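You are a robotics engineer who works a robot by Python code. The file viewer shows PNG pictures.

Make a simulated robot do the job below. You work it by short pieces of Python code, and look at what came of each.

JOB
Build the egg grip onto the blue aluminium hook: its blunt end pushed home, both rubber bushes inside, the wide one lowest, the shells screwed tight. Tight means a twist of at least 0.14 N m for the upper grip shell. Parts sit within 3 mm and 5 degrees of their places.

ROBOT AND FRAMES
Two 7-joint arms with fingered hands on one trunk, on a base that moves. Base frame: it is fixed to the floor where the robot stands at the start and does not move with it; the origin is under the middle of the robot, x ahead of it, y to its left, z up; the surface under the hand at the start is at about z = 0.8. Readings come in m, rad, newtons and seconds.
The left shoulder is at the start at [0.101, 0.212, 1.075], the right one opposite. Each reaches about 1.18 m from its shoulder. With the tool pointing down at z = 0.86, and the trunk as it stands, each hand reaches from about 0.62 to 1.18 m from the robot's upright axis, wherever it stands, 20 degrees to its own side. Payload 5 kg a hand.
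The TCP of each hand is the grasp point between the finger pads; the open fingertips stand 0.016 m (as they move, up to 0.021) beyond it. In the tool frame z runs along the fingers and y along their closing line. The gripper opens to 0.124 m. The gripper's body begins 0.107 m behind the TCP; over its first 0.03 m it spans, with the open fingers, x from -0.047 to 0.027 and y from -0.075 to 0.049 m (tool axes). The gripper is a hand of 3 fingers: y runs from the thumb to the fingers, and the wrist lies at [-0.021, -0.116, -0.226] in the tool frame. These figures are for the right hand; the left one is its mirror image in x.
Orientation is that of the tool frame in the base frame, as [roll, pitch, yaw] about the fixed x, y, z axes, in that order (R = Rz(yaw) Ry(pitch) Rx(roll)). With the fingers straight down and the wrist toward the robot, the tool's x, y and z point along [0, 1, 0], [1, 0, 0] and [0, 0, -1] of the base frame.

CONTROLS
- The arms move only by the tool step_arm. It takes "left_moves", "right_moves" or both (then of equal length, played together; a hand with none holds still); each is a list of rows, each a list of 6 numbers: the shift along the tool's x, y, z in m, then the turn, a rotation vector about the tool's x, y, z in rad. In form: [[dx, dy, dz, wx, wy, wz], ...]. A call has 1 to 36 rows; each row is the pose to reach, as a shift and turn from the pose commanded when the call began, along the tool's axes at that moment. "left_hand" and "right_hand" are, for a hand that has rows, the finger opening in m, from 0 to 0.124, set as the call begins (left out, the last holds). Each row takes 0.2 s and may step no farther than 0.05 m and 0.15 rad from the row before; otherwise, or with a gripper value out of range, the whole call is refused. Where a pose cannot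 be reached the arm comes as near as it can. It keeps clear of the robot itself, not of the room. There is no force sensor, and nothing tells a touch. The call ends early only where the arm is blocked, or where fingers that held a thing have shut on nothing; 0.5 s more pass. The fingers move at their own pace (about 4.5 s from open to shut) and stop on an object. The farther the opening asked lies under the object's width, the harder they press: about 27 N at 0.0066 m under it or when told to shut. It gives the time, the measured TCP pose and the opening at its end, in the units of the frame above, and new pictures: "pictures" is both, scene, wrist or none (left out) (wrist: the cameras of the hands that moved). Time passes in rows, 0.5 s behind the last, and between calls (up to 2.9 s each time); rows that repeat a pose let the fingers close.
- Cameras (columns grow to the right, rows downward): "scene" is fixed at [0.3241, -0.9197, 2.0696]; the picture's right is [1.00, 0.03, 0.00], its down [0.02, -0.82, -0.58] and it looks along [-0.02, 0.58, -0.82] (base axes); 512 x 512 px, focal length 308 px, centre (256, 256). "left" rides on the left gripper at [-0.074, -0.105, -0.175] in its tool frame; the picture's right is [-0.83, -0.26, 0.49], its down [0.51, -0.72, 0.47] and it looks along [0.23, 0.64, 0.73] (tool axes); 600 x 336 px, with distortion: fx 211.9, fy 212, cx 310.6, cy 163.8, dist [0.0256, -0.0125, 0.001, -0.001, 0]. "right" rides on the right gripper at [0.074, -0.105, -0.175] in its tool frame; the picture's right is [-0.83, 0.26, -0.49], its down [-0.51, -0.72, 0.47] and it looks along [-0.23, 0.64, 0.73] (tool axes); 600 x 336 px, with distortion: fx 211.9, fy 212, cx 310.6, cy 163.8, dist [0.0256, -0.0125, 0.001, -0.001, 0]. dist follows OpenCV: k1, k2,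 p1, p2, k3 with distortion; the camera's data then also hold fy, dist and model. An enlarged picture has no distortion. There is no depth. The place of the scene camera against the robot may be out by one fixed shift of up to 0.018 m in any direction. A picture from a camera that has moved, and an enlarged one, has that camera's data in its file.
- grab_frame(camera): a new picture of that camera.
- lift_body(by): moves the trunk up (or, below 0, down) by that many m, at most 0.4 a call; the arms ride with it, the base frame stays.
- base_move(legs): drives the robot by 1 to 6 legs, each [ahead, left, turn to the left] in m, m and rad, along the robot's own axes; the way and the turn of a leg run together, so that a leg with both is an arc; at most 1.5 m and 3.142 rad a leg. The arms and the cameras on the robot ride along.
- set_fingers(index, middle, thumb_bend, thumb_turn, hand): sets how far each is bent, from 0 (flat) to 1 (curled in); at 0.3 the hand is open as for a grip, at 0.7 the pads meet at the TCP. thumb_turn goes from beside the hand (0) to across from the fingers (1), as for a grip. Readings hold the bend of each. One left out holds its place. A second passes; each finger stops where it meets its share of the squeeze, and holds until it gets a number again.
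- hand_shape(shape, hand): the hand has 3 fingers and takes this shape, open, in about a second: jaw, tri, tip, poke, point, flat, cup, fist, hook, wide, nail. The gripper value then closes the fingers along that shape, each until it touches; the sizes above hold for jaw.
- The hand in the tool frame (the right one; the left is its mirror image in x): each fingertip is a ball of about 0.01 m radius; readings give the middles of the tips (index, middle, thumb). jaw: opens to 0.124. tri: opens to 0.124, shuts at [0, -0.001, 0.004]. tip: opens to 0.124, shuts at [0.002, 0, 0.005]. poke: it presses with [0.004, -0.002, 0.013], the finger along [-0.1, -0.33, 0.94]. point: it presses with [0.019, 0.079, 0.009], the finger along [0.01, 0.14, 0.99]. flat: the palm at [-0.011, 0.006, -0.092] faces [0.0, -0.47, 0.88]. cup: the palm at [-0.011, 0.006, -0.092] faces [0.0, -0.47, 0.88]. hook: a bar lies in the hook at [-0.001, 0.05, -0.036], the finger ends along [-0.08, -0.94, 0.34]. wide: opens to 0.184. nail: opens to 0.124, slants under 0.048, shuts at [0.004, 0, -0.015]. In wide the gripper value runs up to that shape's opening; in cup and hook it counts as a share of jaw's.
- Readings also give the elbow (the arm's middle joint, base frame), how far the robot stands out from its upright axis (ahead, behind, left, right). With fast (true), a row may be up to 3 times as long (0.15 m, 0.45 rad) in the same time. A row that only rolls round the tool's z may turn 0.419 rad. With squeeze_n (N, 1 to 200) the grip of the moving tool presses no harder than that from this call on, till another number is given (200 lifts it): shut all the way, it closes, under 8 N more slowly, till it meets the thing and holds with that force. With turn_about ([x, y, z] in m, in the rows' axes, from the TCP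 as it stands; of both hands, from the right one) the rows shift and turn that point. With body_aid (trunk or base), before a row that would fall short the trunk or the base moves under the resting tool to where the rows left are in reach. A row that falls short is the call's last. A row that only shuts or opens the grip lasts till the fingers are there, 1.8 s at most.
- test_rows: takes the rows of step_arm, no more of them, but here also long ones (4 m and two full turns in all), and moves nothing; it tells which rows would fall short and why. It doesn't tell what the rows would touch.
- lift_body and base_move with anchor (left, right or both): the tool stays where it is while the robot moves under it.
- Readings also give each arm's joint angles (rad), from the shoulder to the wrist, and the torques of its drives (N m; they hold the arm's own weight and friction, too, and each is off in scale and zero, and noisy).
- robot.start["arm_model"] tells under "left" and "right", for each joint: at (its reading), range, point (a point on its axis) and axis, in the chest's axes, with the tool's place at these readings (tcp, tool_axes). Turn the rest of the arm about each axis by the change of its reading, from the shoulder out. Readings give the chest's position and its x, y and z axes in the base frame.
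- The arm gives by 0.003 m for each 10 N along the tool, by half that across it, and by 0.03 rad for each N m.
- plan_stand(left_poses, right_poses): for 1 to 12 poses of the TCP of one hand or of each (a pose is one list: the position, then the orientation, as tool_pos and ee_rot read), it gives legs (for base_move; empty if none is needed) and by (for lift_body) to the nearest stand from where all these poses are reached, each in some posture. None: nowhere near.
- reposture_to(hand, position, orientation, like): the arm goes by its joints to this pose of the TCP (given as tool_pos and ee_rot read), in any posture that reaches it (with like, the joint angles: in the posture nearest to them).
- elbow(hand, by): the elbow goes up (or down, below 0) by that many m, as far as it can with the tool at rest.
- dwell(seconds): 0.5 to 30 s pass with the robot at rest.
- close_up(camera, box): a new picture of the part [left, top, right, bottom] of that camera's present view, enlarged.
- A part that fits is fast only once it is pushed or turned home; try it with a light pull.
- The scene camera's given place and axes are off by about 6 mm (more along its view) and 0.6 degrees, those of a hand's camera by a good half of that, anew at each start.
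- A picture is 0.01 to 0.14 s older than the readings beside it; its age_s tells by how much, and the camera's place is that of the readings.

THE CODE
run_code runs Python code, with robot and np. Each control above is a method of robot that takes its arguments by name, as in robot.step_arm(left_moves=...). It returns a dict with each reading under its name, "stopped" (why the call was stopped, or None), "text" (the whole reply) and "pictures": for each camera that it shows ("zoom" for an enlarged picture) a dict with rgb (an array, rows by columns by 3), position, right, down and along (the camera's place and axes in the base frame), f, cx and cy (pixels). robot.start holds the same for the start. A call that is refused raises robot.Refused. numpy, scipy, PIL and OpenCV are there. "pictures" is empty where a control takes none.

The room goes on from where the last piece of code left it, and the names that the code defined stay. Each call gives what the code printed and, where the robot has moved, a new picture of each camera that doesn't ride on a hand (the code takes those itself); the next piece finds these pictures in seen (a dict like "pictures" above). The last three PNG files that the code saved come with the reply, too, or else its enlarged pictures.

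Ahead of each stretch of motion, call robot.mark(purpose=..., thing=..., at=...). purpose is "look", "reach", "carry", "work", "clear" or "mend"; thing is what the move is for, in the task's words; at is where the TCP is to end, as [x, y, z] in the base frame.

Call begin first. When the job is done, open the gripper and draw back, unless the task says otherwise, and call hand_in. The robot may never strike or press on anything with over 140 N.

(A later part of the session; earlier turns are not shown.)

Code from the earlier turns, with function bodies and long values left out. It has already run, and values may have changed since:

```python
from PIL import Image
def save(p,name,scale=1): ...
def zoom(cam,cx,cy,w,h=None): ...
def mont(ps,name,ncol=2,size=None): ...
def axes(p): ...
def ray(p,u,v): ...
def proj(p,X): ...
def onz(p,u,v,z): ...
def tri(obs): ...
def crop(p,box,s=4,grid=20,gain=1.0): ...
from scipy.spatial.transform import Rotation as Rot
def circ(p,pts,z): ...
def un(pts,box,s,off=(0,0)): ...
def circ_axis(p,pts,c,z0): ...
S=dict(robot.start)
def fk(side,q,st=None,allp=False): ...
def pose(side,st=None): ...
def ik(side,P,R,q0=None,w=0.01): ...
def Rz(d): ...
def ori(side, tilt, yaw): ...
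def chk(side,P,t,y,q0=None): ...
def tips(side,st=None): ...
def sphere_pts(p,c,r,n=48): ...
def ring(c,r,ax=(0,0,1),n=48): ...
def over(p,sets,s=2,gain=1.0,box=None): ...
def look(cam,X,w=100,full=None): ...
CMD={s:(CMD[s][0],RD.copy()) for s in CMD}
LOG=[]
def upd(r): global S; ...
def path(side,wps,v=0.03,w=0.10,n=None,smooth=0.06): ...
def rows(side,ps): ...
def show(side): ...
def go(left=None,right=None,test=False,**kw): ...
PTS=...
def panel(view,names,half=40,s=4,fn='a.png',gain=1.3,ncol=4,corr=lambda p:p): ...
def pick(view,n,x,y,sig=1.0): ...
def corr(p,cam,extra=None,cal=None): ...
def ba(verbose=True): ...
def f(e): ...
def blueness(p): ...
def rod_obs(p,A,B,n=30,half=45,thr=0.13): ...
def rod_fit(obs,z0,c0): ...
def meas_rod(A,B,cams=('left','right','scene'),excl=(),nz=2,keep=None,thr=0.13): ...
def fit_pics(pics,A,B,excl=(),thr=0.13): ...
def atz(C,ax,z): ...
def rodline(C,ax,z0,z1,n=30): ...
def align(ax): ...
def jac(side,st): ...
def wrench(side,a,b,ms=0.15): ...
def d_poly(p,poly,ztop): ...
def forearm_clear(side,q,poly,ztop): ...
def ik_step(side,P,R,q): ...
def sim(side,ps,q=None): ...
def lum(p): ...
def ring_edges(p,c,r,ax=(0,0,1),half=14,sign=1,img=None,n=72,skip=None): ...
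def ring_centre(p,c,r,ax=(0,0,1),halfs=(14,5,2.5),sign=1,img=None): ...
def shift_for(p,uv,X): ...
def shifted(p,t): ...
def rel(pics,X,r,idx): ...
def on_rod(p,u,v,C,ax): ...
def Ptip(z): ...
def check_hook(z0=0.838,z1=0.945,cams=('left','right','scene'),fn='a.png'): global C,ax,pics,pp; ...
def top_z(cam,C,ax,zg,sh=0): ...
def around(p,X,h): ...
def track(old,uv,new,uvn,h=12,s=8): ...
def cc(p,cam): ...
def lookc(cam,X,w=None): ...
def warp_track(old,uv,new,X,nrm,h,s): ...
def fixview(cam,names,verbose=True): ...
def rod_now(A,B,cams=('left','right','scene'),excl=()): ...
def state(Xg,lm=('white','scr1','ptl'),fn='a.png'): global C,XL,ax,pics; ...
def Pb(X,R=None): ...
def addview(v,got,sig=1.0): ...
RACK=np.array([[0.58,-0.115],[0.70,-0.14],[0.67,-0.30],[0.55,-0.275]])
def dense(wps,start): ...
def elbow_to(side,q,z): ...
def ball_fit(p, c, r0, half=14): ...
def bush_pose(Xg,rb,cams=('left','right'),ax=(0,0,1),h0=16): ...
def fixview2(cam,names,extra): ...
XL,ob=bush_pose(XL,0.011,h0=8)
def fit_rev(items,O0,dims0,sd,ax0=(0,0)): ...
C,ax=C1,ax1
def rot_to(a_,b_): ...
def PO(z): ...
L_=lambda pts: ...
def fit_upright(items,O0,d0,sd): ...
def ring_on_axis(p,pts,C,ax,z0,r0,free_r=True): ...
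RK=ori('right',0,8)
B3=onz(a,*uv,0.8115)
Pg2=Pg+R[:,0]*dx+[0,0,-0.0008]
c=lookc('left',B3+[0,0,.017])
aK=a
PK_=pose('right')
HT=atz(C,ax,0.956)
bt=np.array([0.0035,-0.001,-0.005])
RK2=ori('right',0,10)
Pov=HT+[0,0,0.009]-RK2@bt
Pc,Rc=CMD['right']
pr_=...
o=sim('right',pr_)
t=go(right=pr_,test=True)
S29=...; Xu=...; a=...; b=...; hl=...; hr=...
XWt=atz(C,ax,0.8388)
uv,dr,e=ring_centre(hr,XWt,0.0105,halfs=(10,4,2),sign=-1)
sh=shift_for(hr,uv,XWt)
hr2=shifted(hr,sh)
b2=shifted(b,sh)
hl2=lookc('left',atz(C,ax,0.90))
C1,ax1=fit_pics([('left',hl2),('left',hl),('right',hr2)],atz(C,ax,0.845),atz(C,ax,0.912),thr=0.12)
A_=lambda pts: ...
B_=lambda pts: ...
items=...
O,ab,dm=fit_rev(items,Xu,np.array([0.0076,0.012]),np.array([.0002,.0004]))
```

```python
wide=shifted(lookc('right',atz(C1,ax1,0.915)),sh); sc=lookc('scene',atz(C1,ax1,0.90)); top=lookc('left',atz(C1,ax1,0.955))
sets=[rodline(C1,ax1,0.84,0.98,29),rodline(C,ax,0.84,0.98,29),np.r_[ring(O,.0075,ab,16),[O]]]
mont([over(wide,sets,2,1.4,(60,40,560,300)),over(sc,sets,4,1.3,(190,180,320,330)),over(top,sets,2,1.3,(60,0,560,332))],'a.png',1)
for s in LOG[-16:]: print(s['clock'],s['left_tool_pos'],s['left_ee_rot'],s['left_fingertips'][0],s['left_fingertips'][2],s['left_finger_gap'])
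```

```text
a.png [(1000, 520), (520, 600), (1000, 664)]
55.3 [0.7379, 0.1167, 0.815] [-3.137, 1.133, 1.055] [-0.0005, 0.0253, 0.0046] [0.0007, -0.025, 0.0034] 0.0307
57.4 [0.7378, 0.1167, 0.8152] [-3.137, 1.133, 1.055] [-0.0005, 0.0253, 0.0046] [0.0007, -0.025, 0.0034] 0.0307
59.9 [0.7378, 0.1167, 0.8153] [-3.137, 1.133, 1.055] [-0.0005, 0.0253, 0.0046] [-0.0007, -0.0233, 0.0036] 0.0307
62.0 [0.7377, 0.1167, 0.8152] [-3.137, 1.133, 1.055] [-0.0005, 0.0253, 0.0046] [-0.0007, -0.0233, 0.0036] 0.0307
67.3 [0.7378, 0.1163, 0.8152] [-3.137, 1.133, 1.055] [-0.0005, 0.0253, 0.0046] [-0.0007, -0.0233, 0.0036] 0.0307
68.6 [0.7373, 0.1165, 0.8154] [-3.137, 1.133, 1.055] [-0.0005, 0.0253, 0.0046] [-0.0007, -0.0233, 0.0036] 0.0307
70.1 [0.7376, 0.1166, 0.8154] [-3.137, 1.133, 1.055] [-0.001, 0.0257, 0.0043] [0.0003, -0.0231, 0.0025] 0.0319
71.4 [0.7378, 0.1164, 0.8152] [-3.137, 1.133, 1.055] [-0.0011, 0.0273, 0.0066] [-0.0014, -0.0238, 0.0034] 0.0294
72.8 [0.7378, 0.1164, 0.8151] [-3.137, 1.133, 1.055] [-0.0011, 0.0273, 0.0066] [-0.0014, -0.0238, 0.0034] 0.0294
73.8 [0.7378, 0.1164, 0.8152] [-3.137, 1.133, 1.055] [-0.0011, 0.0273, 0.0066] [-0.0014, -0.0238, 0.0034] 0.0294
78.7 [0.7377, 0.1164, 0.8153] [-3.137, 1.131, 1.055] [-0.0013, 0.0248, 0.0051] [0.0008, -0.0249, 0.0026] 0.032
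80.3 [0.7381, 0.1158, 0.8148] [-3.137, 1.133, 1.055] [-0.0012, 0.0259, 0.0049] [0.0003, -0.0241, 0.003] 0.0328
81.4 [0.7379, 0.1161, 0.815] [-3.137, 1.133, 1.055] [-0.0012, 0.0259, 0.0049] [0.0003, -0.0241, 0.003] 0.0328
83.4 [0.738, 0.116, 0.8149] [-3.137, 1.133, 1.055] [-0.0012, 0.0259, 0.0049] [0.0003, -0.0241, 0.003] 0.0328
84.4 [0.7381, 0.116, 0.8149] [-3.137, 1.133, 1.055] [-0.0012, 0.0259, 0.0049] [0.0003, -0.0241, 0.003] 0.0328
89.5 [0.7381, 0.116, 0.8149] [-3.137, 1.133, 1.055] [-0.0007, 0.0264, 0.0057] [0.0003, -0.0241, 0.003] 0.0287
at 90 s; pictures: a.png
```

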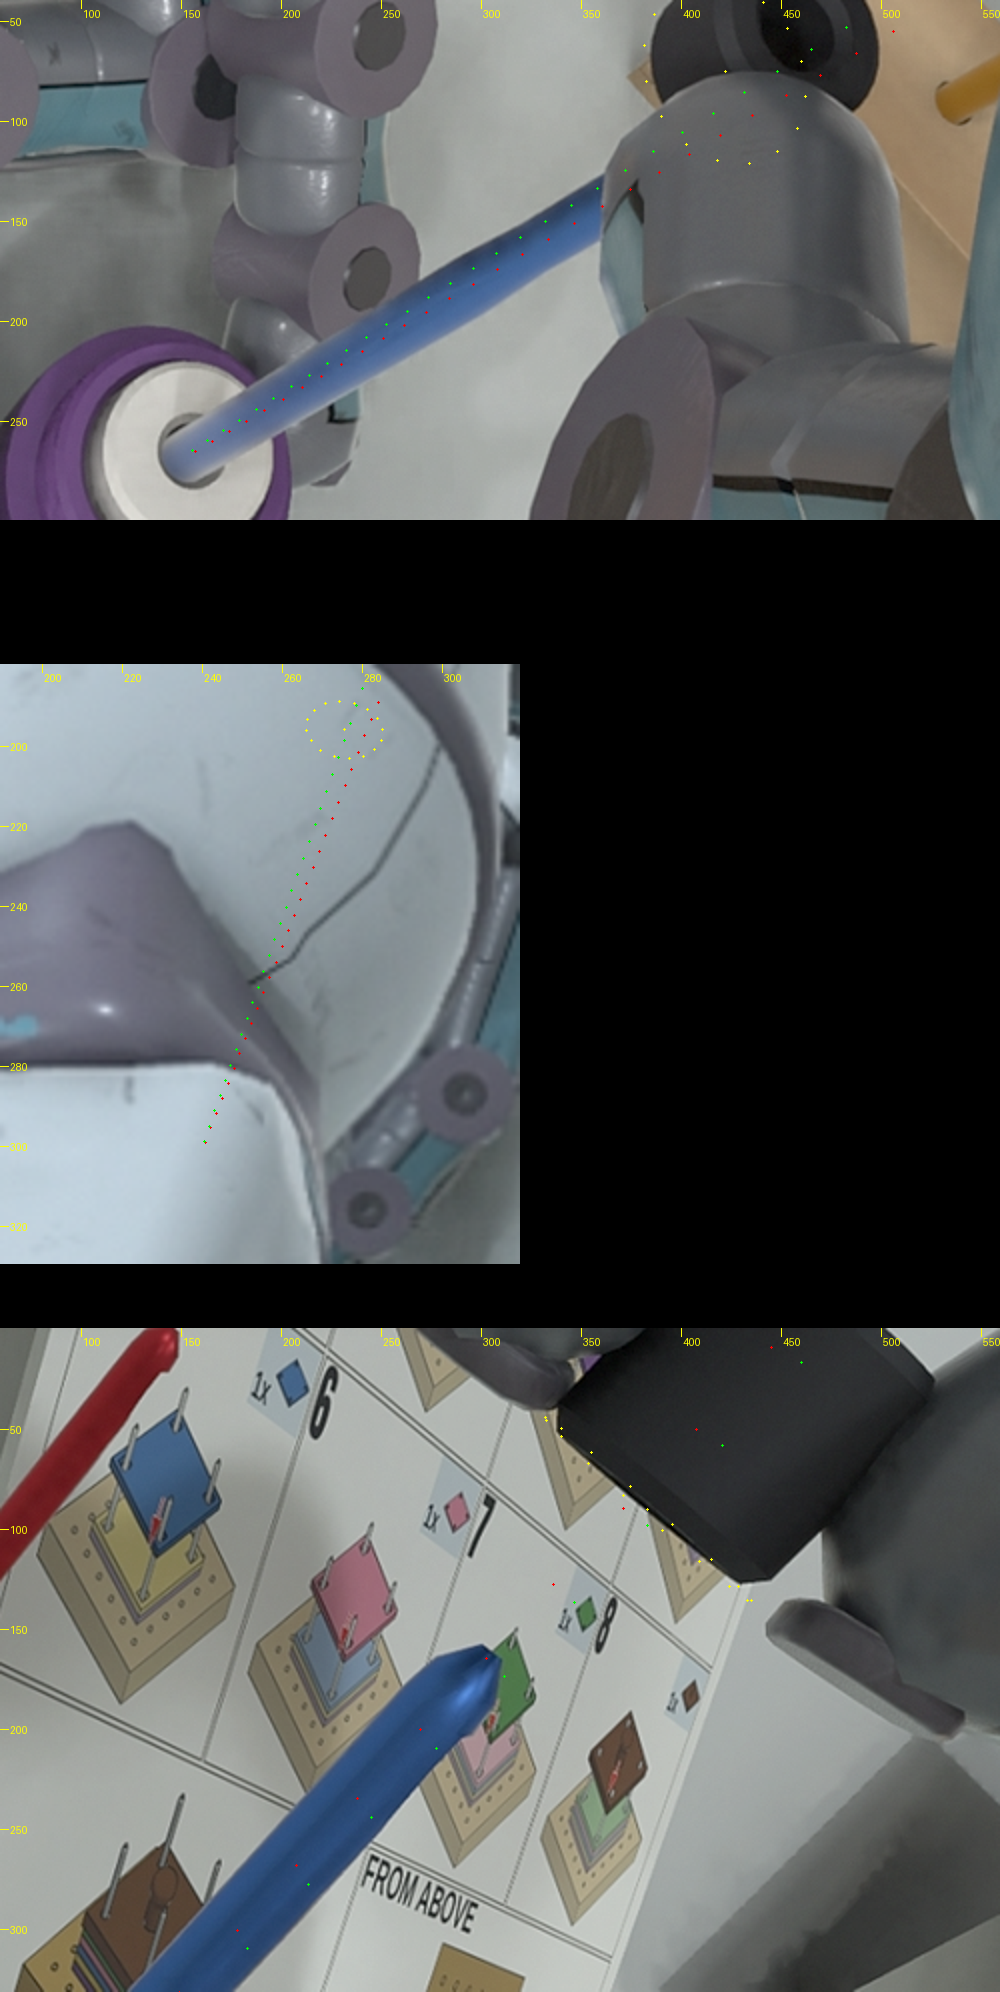

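```python
C,ax=C1,ax1
Pc,Rc=CMD['right']; ot=Rc.T@(O-Pc); RB=rot_to(ab,ax)@Rc
pr_=[(PO(z),RB) for z in(0.964,0.961,0.958,0.955,0.951,0.946,0.941,0.938)]
robot.mark(purpose='carry',thing='narrow rubber bush',at=PO(0.86).tolist())
r=go(right=pr_); S30=dict(S); print(wrench('right',S29,S30))
save(robot.grab_frame(camera='left')['pictures']['left'],'b.png',2)
a=lookc('left',atz(C,ax,0.94),120); b=shifted(lookc('right',atz(C,ax,0.945)),sh); hl=lookc('left',atz(C,ax,0.86)); hr=shifted(lookc('right',XL+[0,0,.03]),sh)
sets=[rodline(C,ax,0.836,0.956,13)]
mont([over(p,sets,1,1.3) for p in(a,b,hl,hr)],'a.png')
```

```text
right pos [0.7417 0.1028 0.9316] err mm [ 0.6 -1.6 -0.8] rot err [ 0.0017 -0.0068  0.0028] gap 0.0098 
  tips [[0.0055, 0.0132, -0.0153], [-0.0122, -0.0034, -0.0689], [0.0032, -0.0182, -0.0157]] bend [0.74, 1.0, 0.5, 1.0] 
  q [2.499, 0.408, -1.724, 1.847, -1.902, 1.278, -1.791] tau [36.4, 0.9, 13.98, -2.6, -0.67, -0.41, 0.24] elbow [0.5391, -0.3674, 1.1981] chest [0.0834, -0.0001, 1.0885]
t 91.4 rows 8
(array([ 0.73, -0.33, -0.88,  0.04, -0.04,  0.09]), array([0.65, 0.64, 0.74, 0.13, 0.13, 0.1 ]))
a.png [(600, 332), (600, 332), (600, 332), (600, 332)]
at 91 s; pictures: scene, b.png, a.png
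```

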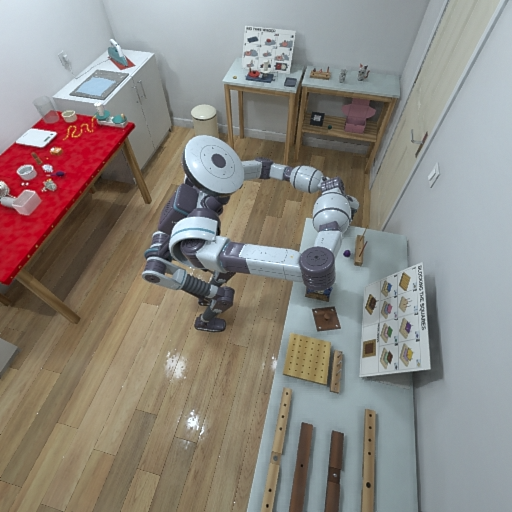

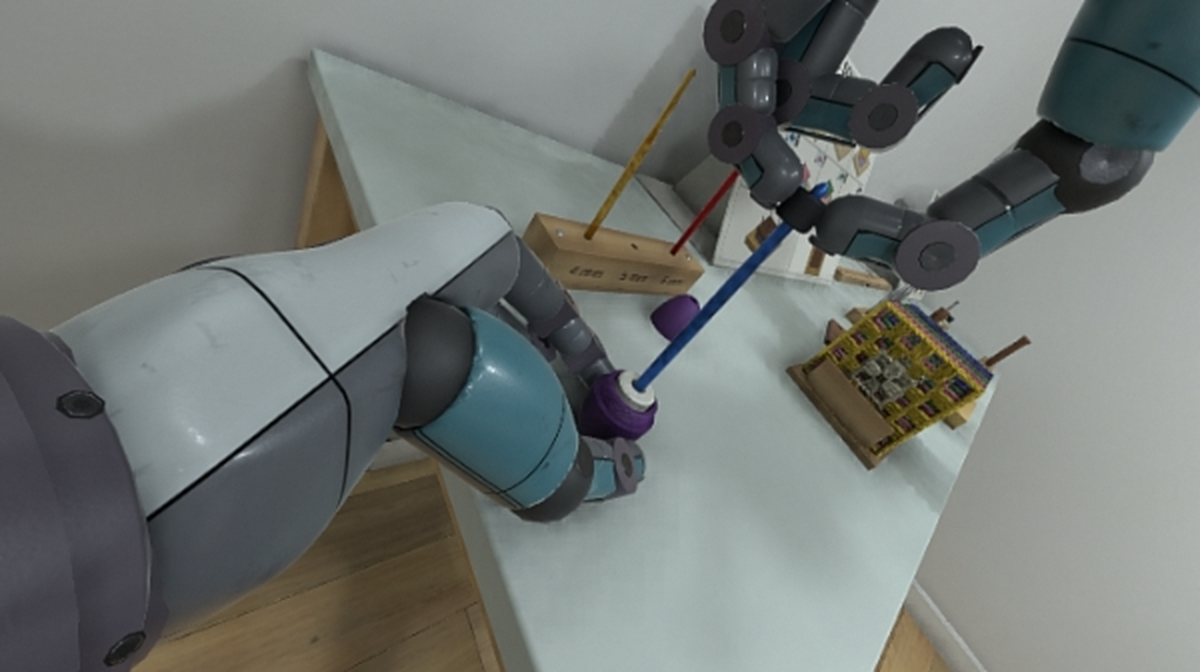

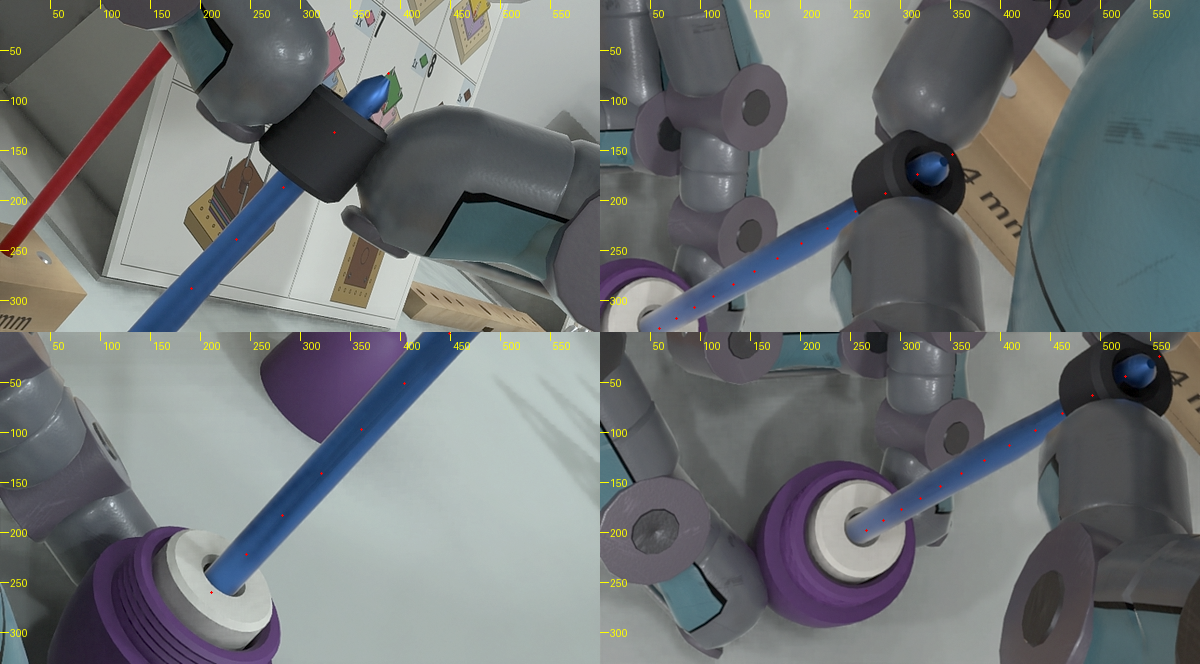

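```python
PB0=PO(0.938); piv=np.array([0.0035,-0.002,-0.0155])
def tilt_pose(z,deg):
    R=RB@Rot.from_euler('y',deg,degrees=True).as_matrix(); return (PO(z)+RB@piv-R@piv+[0,0.0008,0],R)
print(tilt_pose(0.9,24)[1].T@ax)
pr_=[tilt_pose(z,d) for z,d in((0.935,1),(0.928,3.5),(0.919,7),(0.910,11),(0.902,15),(0.895,19),(0.890,22.5),(0.888,24))]
t=go(right=pr_,test=True)
if 'every row is in reach' in t:
    r=go(right=pr_,right_hand=0.0,squeeze_n=2.5); S31=dict(S); print(wrench('right',S29,S31))
    save(robot.grab_frame(camera='left')['pictures']['left'],'b.png',2)
    a=lookc('left',atz(C,ax,0.93),130); b=lookc('right',atz(C,ax,0.93)); hl=lookc('left',atz(C,ax,0.865),130); hr=lookc('right',XL+[0,0,.03])
    mont([over(p,sets,1,1.3) for p in(a,b,hl,hr)],'a.png')
```

```text
[ 0.398  -0.037  -0.9166]
every row is in reach
right fingertips at the last pose, as now bent (base frame): [[0.754, 0.114, 0.898], [0.747, 0.073, 0.94], [0.724, 0.105, 0.899]]
right pos [0.7399 0.1113 0.8832] err mm [ 1.1 -1.7  0.8] rot err [ 0.0009 -0.0042 -0.0001] gap 0.0102 
  tips [[0.0055, 0.0132, -0.0153], [-0.012, -0.0041, -0.0642], [0.0022, -0.0182, -0.0157]] bend [0.74, 0.97, 0.5, 1.0] 
  q [2.3, 0.572, -1.66, 1.92, -2.009, 0.949, -1.641] tau [35.66, 1.13, 14.95, -0.04, -0.42, -0.81, 0.04] elbow [0.5216, -0.4394, 1.1124] chest [0.0861, -0.0007, 1.0882]
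t 93.5 rows 8
(array([ 3.84,  0.19, -2.04, -0.01,  0.13, -0.06]), array([0.71, 0.82, 0.74, 0.13, 0.12, 0.11]))
a.png [(600, 332), (600, 332), (600, 332), (600, 332)]
at 93 s; pictures: scene, b.png, a.png
```

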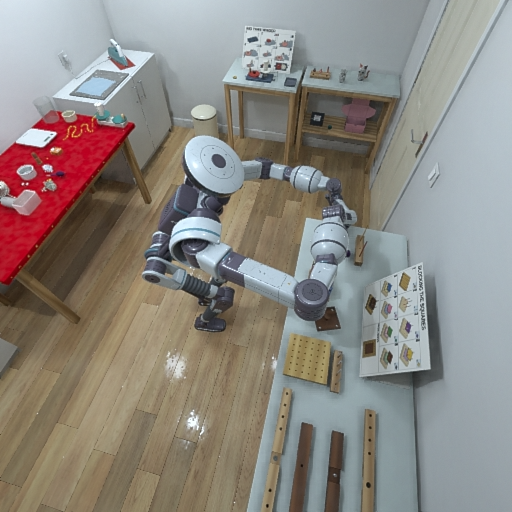

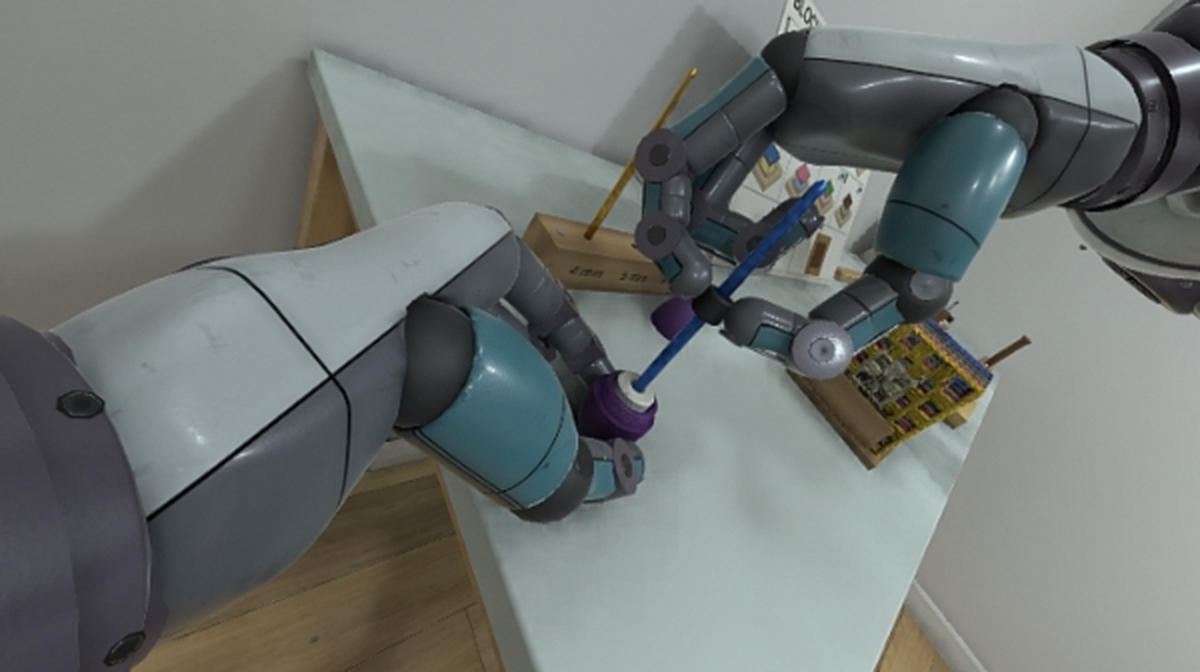

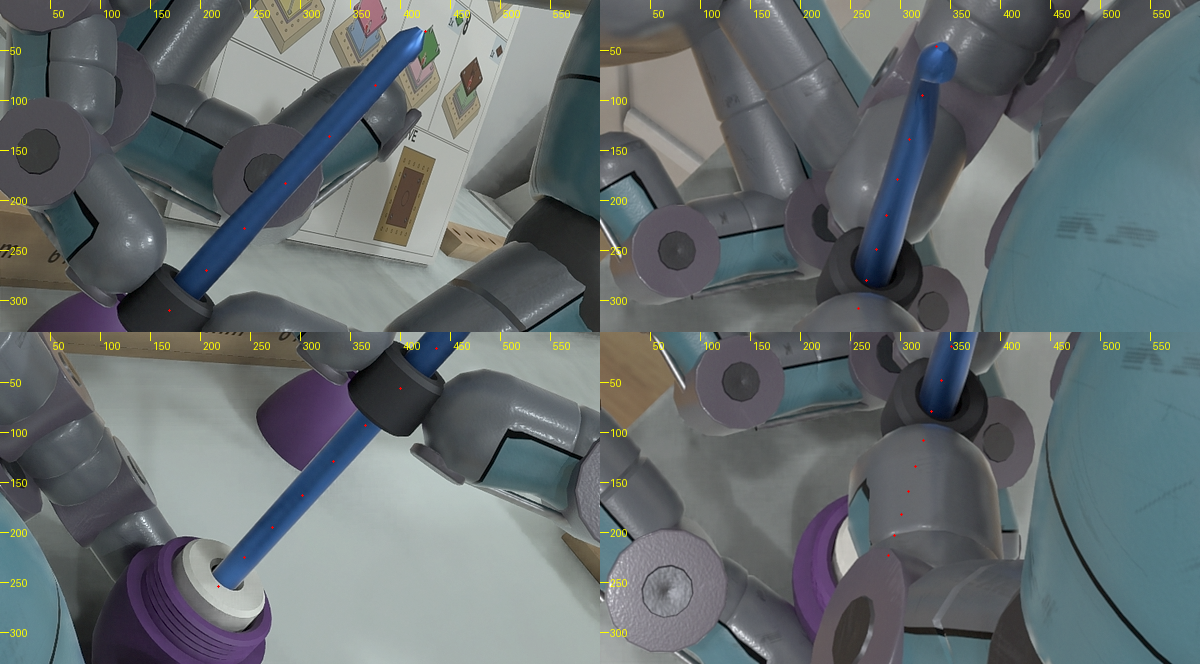

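```python
pr_=[tilt_pose(z,24) for z in(0.883,0.873,0.861,0.851,0.844,0.840,0.837,0.835,0.834)]
PLc,RLc=CMD['left']; pl=[(PLc+[0,0,-0.0015*min(1,(k+1)/5)],RLc) for k in range(len(pr_))]
t=go(left=pl,right=pr_,test=True)
if 'every row is in reach' in t:
    robot.mark(purpose='carry',thing='narrow rubber bush',at=pr_[-1][0].tolist())
    r=go(left=pl,right=pr_); S32=dict(S); print(wrench('right',S31,S32),wrench('left',S31,S32))
    save(robot.grab_frame(camera='left')['pictures']['left'],'b.png',2)
    a=lookc('left',atz(C,ax,0.93),130); b=lookc('right',atz(C,ax,0.93)); hl=lookc('left',atz(C,ax,0.835)); hr=lookc('right',XL+[0,0,.01])
    mont([over(p,sets,1,1.3) for p in(a,b,hl,hr)],'a.png')
```

```text
every row is in reach
left fingertips at the last pose, as now bent (base frame): [[0.758, 0.1, 0.813], [0.768, 0.177, 0.832], [0.716, 0.126, 0.813]]
right fingertips at the last pose, as now bent (base frame): [[0.753, 0.115, 0.844], [0.744, 0.076, 0.881], [0.723, 0.106, 0.844]]
left pos [0.7374 0.1176 0.8138] err mm [-1.6  1.4 -0.7] rot err [ 0.0055 -0.0014  0.0056] gap 0.0309 
  tips [[-0.0006, 0.025, 0.0049], [0.0129, -0.0045, -0.0679], [-0.0002, -0.0242, 0.0031]] bend [0.6, 0.99, 0.61, 1.0] 
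  q [1.396, 0.853, -0.78, 1.627, 2.117, -0.974, 0.15] tau [37.17, 15.01, 16.26, 9.28, 1.86, -0.02, -0.15] elbow [0.3466, 0.5575, 0.852] chest [0.0828, 0.0002, 1.0875]
right pos [0.7386 0.1136 0.8329] err mm [ 1.1 -0.8  4.5] rot err [ 0.0041 -0.0056 -0.001 ] gap 0.0114 
  tips [[0.0055, 0.0132, -0.0153], [-0.012, -0.0041, -0.0642], [0.0032, -0.0184, -0.017]] bend [0.74, 0.97, 0.5, 1.0] 
  q [2.239, 0.567, -1.696, 1.916, -2.103, 0.908, -1.604] tau [31.32, 1.78, 10.46, -0.39, -0.23, 0.01, -0.22] elbow [0.5202, -0.4379, 1.0823] chest [0.0828, 0.0002, 1.0875]
t 95.5 rows 9
(array([-0.81,  0.09,  7.13, -0.05,  0.04, -0.06]), array([0.72, 0.84, 0.76, 0.13, 0.12, 0.11])) (array([ 1.31,  0.03,  0.31,  0.02,  0.  , -0.02]), array([0.65, 0.75, 0.52, 0.13, 0.09, 0.14]))
a.png [(600, 332), (600, 332), (600, 332), (600, 332)]
at 95 s; pictures: scene, b.png, a.png
```

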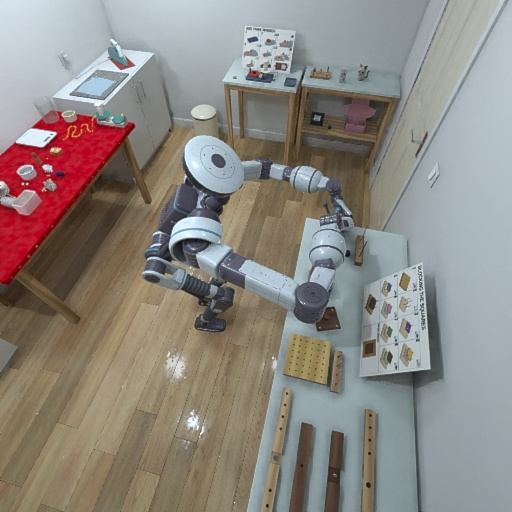

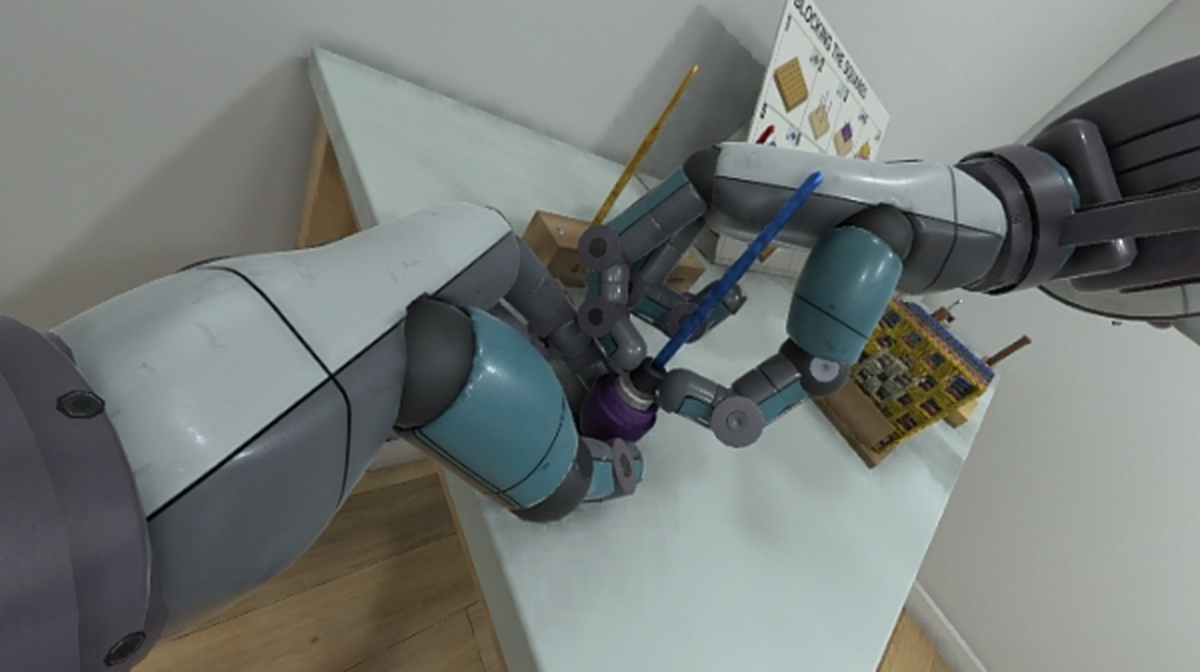

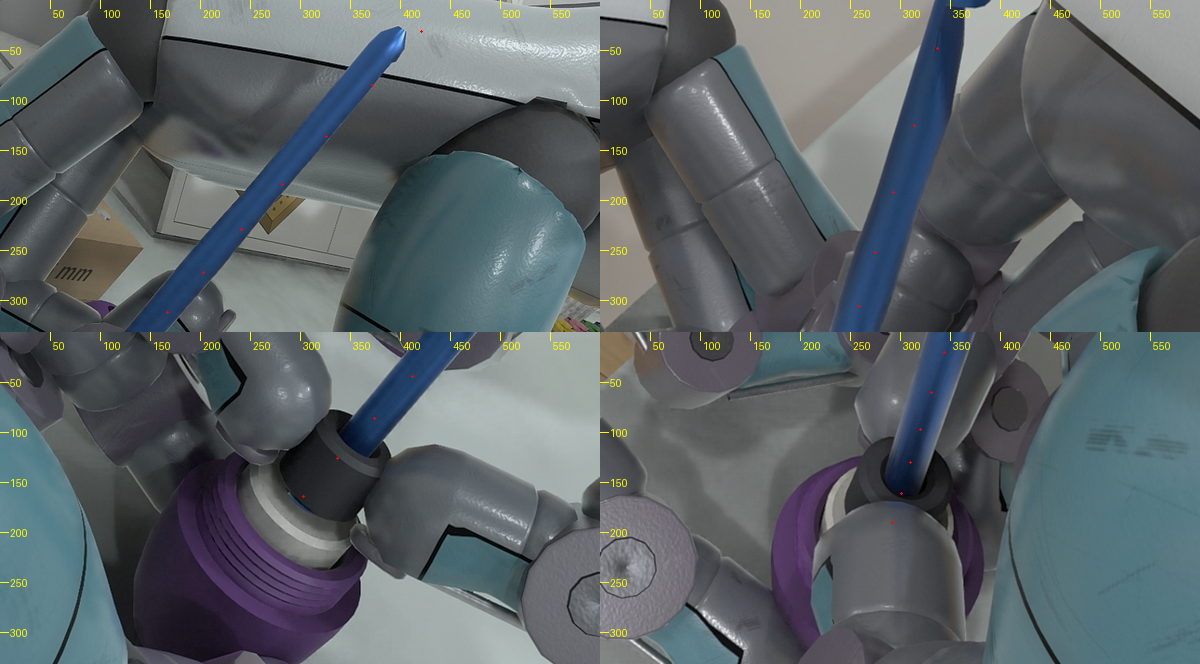

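```python
Pc,Rc=CMD['right']; RD1=ori('right',25,-45)
pr_=[(Pc+[0,0,0.004],Rc),(Pc+[0,0,0.005],Rc),(Pc+[0,0,0.006],Rc)]
keep=CMD['right']; CMD['right']=pr_[-1]
pr_+=path('right',[(Pc+[0.005,-0.03,0.03],Rc),([0.755,0.0,0.90],RD1)],v=0.025,w=0.12); CMD['right']=keep
t=go(right=pr_,test=True)
if 'every row is in reach' in t:
    robot.mark(purpose='clear',thing='narrow rubber bush',at=[0.755,0.0,0.90])
    r=go(right=pr_,right_hand=0.04); S33=dict(S)
    save(robot.grab_frame(camera='left')['pictures']['left'],'b.png',2); save(robot.grab_frame(camera='right')['pictures']['right'],'c.png',2)
    fixview('left',['pbl','scr2','scr1','ptl','dome'])
    hl=lookc('left',atz(C,ax,0.835)); Image.fromarray(crop(hl,(170,50,410,300),4,20,1.8)).save('a.png')
```

```text
every row is in reach
right fingertips at the last pose, as now bent (base frame): [[0.765, -0.01, 0.916], [0.726, -0.025, 0.953], [0.74, 0.009, 0.916]]
right pos [0.7564 0.0008 0.8997] err mm [ 1.4  0.8 -0.3] rot err [ 0.0021  0.0012 -0.0023] gap 0.0403 
  tips [[0.0042, 0.0302, -0.0147], [-0.011, -0.0043, -0.0569], [0.0031, -0.0304, -0.0178]] bend [0.69, 0.93, 0.5, 1.0] 
  q [2.34, 0.559, -1.667, 2.059, -2.232, 1.653, -0.714] tau [33.89, 0.04, 13.12, -0.5, -1.02, 0.07, 0.06] elbow [0.5207, -0.4363, 1.1247] chest [0.0851, 0.0002, 1.0866]
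t 99.1 rows 16
  left pbl [3.  2.2] 0.93
  left scr2 [-12.2  11. ] 0.5
  left scr1 [3.2 3.5] 0.94
  left dome [3.  3.8] 0.91
left 3 view fix [-0.3 -0.6  0.1  0.7 -1.5 -0.6] res [-0.2  0.2 -0.   0.1  0.1 -0.4]
at 99 s; pictures: scene, b.png, c.png, a.png
```

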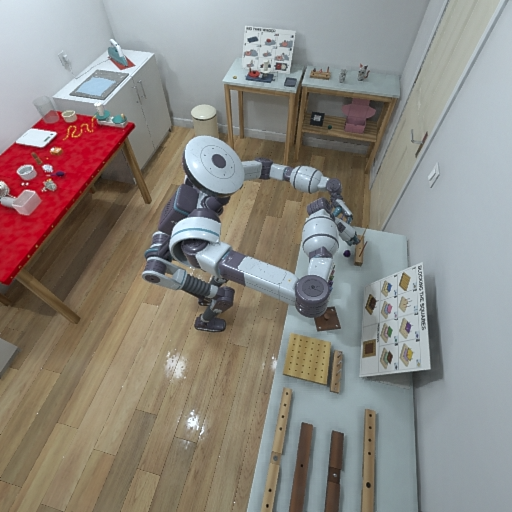

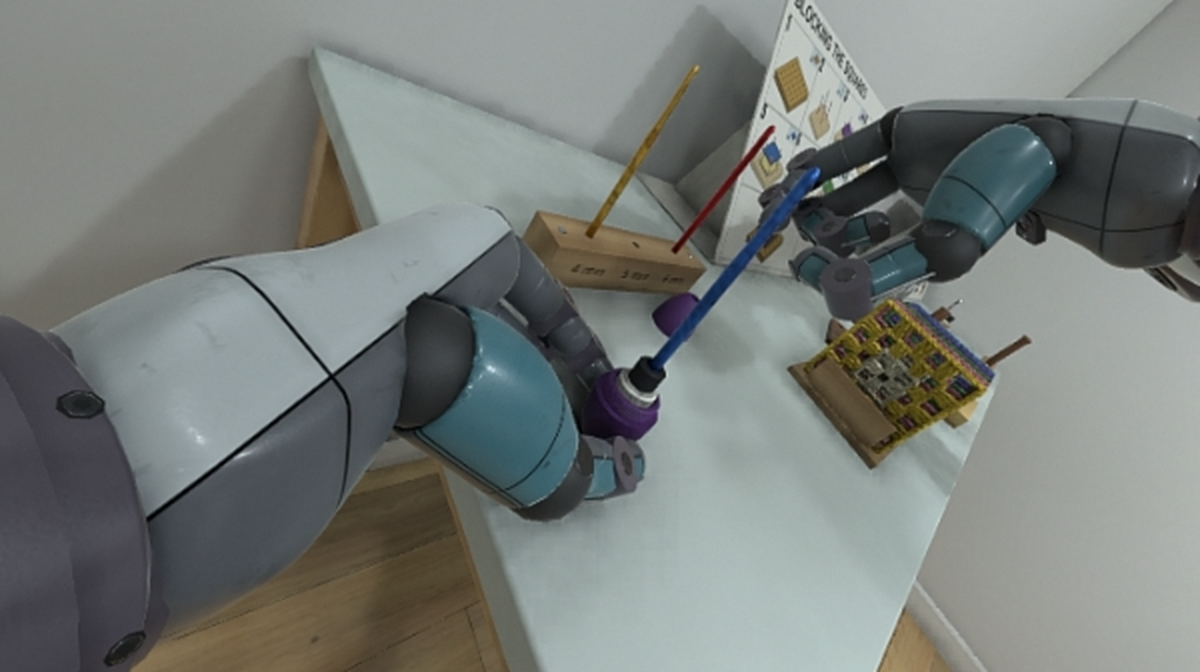

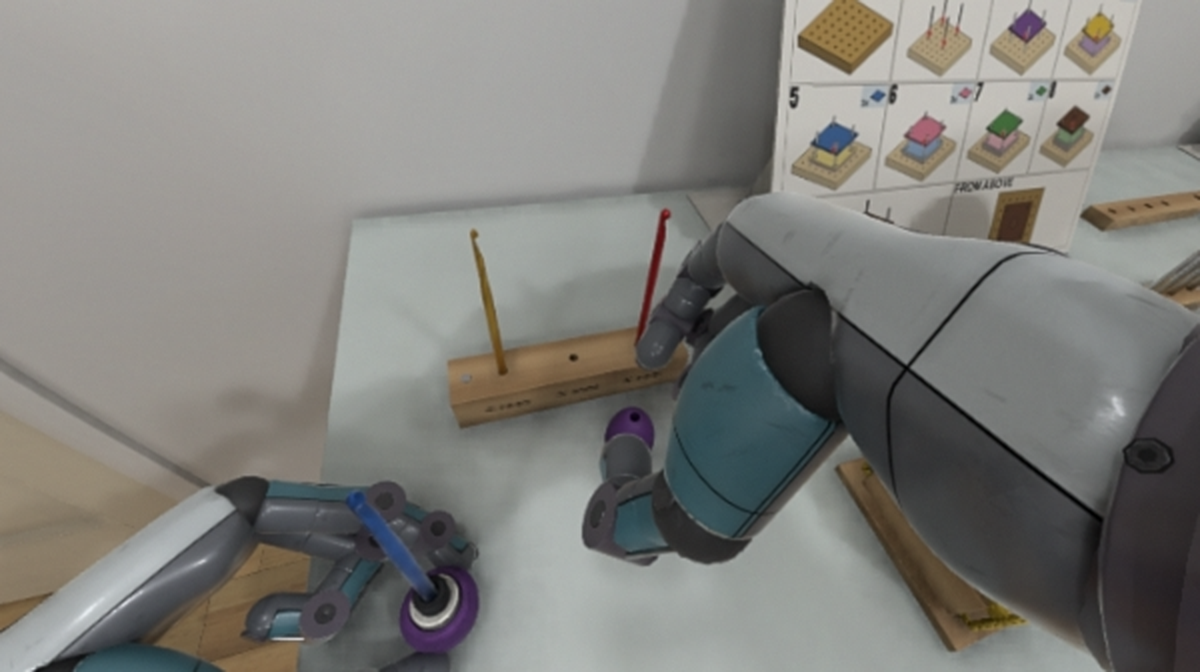

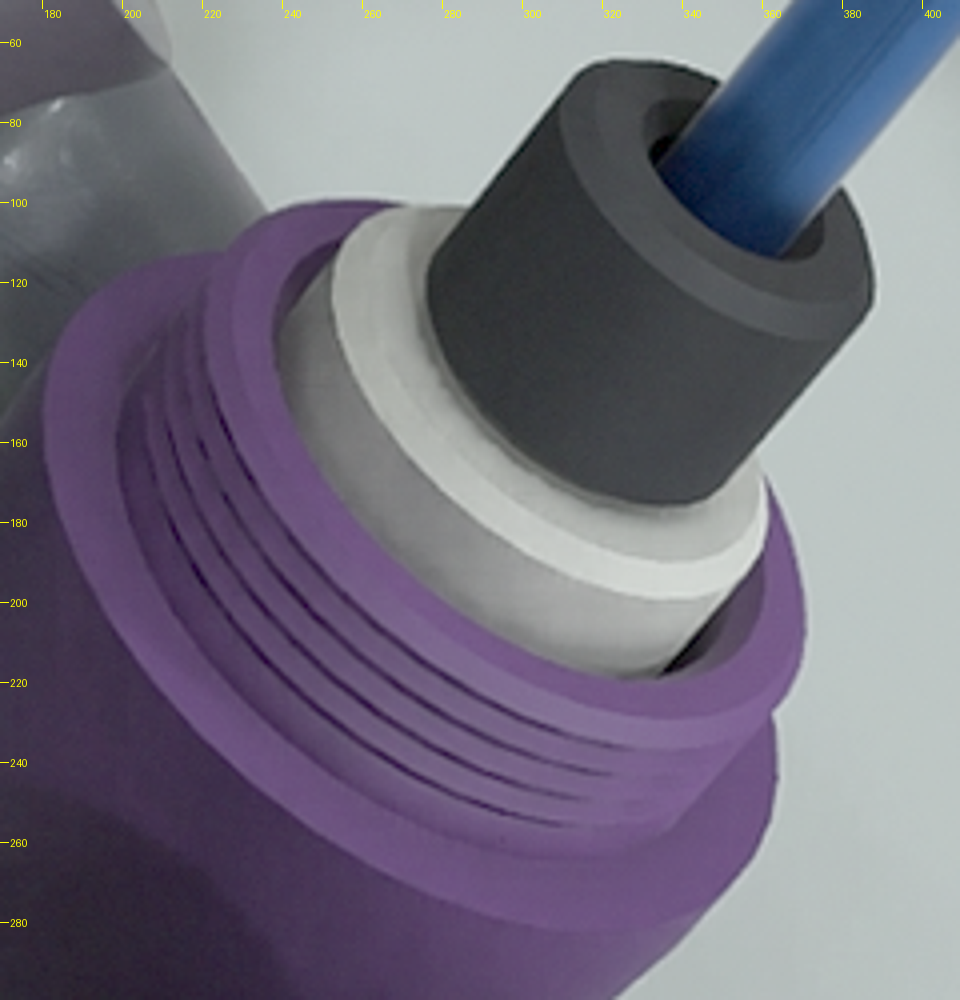

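```python
fixview('right',['scr1','dome','ptl'])
def hook_axis(z0=0.853,z1=0.912,cams=('left','right')):
    global C,ax
    for it in range(2):
        C,ax,pics=rod_now(atz(C,ax,z0),atz(C,ax,z1),cams) if it==0 else fit_pics(pics,atz(C,ax,z0),atz(C,ax,z1))+(pics,)
    return pics
pics=hook_axis(cams=('left','right','scene'))
A_=lambda pts:un(pts,(170,50),4)
print('white shoulder',ring_on_axis(hl,A_([(333,290),(360,400),(450,505),(560,575),(680,600),(765,530)]),C,ax,0.838,0.0105))
print('rim ring',ring_on_axis(hl,A_([(274,350),(300,460),(400,575),(520,657),(640,682)]),C,ax,0.833,0.011))
print('shell shoulder',ring_on_axis(hl,A_([(45,430),(100,600),(250,780),(420,890),(600,930),(130,270)]),C,ax,0.827,0.018))
print('black low',ring_on_axis(hl,A_([(427,290),(450,370),(520,450),(600,495),(690,503)]),C,ax,0.840,0.0075))
print('black high',ring_on_axis(hl,A_([(560,125),(590,205),(660,278),(740,327),(820,340),(873,295),(620,60)]),C,ax,0.850,0.0075))
print('top',top_z('left',C,ax,0.955))
RDm=ori('right',25,-60); D=PTS['dome']; PIN=np.array([0.001,-0.0005,0.0037]); PD=np.r_[D[:2],0.8148]-RDm@PIN
robot.mark(purpose='reach',thing='upper grip shell',at=PD.tolist())
r=robot.hand_shape(shape='tip',hand='right'); upd(r); show('right')
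```

```text
right scr1 [3.  0.5] 0.77
  right dome [ 5.2 -1.5] 0.89
right 1 view fix [-0.7  0.2 -0.  -0.5 -1.5  0.3] res [-0.1  0. ]
left 43; left 42; right 17; right 19; scene 1; 
rod [0.7411 0.1096 0.8825] [ 0.076  -0.0703  0.9946] sd 0.11
left 40; left 45; right 37; right 37; scene 0; 
rod [0.7411 0.1096 0.8825] [ 0.0714 -0.0513  0.9961] sd 0.02
white shoulder (array([0.8377, 0.0104]), 0.29)
rim ring (array([0.8342, 0.0114]), 0.13)
shell shoulder (array([0.8272, 0.0181]), 0.06)
black low (array([0.8397, 0.0072]), 0.23)
black high (array([0.8501, 0.0076]), 0.29)
top 0.9556
right pos [0.7563 0.0006 0.8997] err mm [ 1.3  0.6 -0.3] rot err [-0.002   0.0013 -0.0046] gap 0.1179 
  tips [[0.0002, 0.0683, 0.0037], [-0.011, -0.0043, -0.0569], [0.0006, -0.0709, 0.0039]] bend [0.31, 0.93, 0.31, 0.97] 
  q [2.34, 0.559, -1.669, 2.059, -2.232, 1.653, -0.716] tau [33.83, -0.82, 13.54, 0.02, -0.95, 0.0, 0.05] elbow [0.5207, -0.4363, 1.1247] chest [0.085, 0.0, 1.0866]
at 100 s; pictures: scene, 701_zoom.png, 703_zoom.png, 705_zoom.png
```

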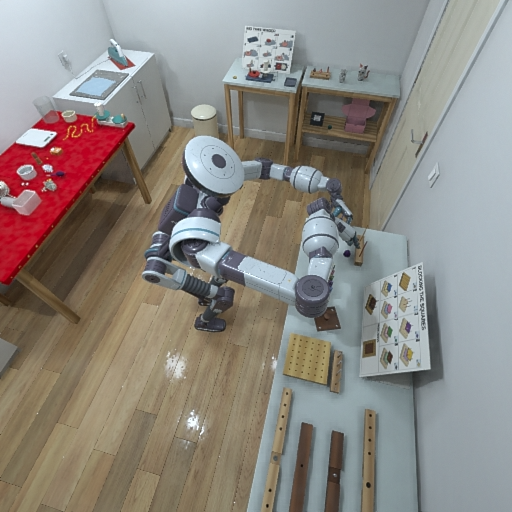

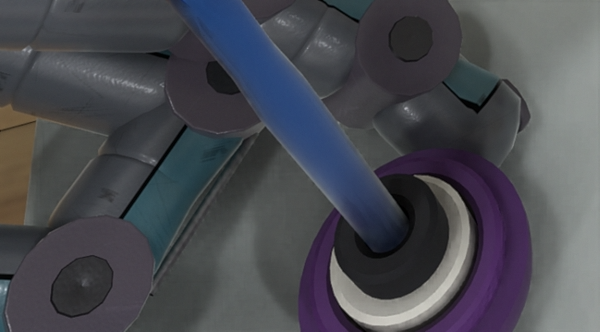

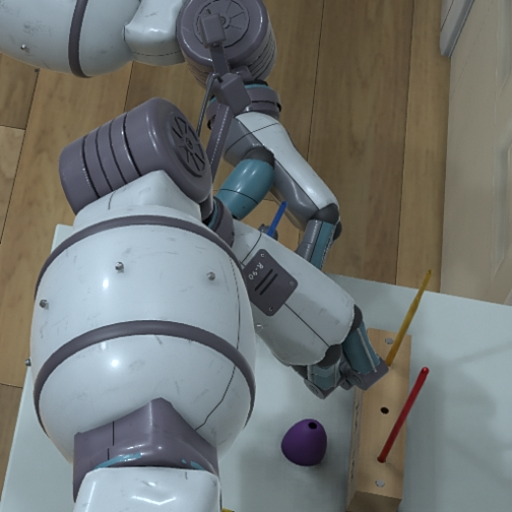

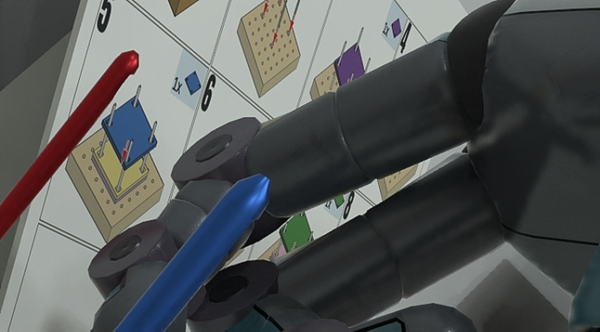

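```python
Pc,Rc=CMD['right']
pr_=path('right',[(Pc+[0.005,-0.004,-0.008],RDm),(PD+[-0.004,0,0.045],RDm)],n=12)
print(np.array([np.r_[p,(R.T@(np.r_[PTS['rtop'][:2],p[2]]-p))[:2]] for p,R in pr_]))
o=sim('right',pr_+[(PD,RDm)]); print(min(forearm_clear('right',k[0],RACK,0.91) for k in o),o[-1][0],o[-1][1])
t=go(right=pr_,test=True)
if 'every row is in reach' in t:
    r=go(left=[CMD['left']],right=pr_,left_hand=0.042,right_hand=0.046,squeeze_n=10); S34=dict(S)
    save(robot.grab_frame(camera='left')['pictures']['left'],'b.png',2); save(robot.grab_frame(camera='right')['pictures']['right'],'c.png',2)
    fixview('left',['pbl','scr2','scr1','ptl','dome']); fixview('right',['scr1','dome','ptl','scr2'])
    C=np.array([0.7365,0.113,0.88]); ax=np.array([0,0,1.]); pics=hook_axis()
    TR=tips('right')
    mont([over(p,[rodline(C,ax,0.85,0.955,12)],1,1.3) for c_,p in pics[::2]]+[over(p,[ring(D,.0037,n=12),ring(np.r_[D[:2],0.8],.018,n=24),sphere_pts(p,TR[0],.0085,24),sphere_pts(p,TR[2],.01,24)],1,1.3) for p in(lookc('left',D+[0,0,.005]),lookc('right',D))],'a.png')
```

```text
[[ 0.7552 -0.0001  0.8997  0.0116  0.0939]
 [ 0.7557 -0.0005  0.899   0.0137  0.0929]
 [ 0.7564 -0.0011  0.8977  0.0169  0.0912]
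 [ 0.7572 -0.0018  0.8965  0.0201  0.0894]
 [ 0.758  -0.0024  0.8952  0.0232  0.0875]
 [ 0.7588 -0.003   0.894   0.0261  0.0854]
 [ 0.7597 -0.004   0.8923  0.029   0.0828]
 [ 0.7622 -0.0076  0.8875  0.0304  0.0777]
 [ 0.7663 -0.0143  0.8791  0.0302  0.0698]
 [ 0.7707 -0.0215  0.8702  0.03    0.0614]
 [ 0.7734 -0.026   0.8646  0.0299  0.0562]
 [ 0.7743 -0.0275  0.8627  0.0299  0.0544]]
0.053465014675938505 [ 2.2419  0.509  -1.7404  1.9658 -2.299   1.7408 -0.4952] 3.567483314380333e-16
every row is in reach
right fingertips at the last pose, as now bent (base frame): [[0.811, -0.086, 0.859], [0.743, -0.042, 0.909], [0.742, 0.035, 0.86]]
left pos [0.7378 0.1177 0.8138] err mm [-1.2  1.5 -0.7] rot err [ 0.0033 -0.0011  0.0044] gap 0.0429 
  tips [[-0.0011, 0.0303, 0.0054], [0.013, -0.0045, -0.057], [-0.0001, -0.0313, 0.0048]] bend [0.56, 0.93, 0.57, 1.0] 
  q [1.398, 0.855, -0.78, 1.628, 2.117, -0.974, 0.152] tau [36.9, 15.4, 16.34, 8.32, 1.59, 0.27, -0.21] elbow [0.3492, 0.5548, 0.8534] chest [0.0859, -0.0001, 1.0864]
right pos [ 0.774  -0.0288  0.8621] err mm [-0.3 -1.3 -0.6] rot err [ 0.0009 -0.0026 -0.0048] gap 0.0462 
  tips [[0.0006, 0.0332, 0.0051], [-0.0127, -0.0041, -0.0579], [0.0003, -0.0333, 0.0033]] bend [0.54, 0.93, 0.55, 1.0] 
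  q [2.34, 0.51, -1.759, 1.983, -2.208, 1.738, -0.485] tau [34.97, 0.2, 13.19, -0.45, -1.1, 0.28, 0.06] elbow [0.5346, -0.4128, 1.1269] chest [0.0859, -0.0001, 1.0864]
t 102.7 rows 12
  left pbl [-3.   5.8] 0.54
  left scr2 [-9.8 13.2] 0.53
  left scr1 [3.  3.5] 0.94
  left dome [3.2 4.5] 0.96
left 2 view fix [-0.4 -0.5  0.4  1.7 -1.1 -1.1] res [ 0.1  0.3 -0.2 -0.5]
  right scr1 [2.5 5.5] 0.85
  right dome [8.2 3. ] 0.91
  right scr2 [  7.5 -16. ] 0.19
right 2 view fix [-1.2 -0.   1.7  0.4 -0.5  2.5] res [ 0.4 -0.3 -0.6  0.3]
left 44; left 38; right 0; right 0; 
rod [0.7176 0.2122 0.8825] [-0.0957  0.5281  0.8438] sd 0.01
left 0; left 0; right 0; right 0; 
rod [0.7176 0.2122 0.8825] [0. 0. 1.] sd 0.0
a.png [(600, 332), (600, 332), (600, 332), (600, 332)]
at 103 s; pictures: scene, b.png, c.png, a.png
```

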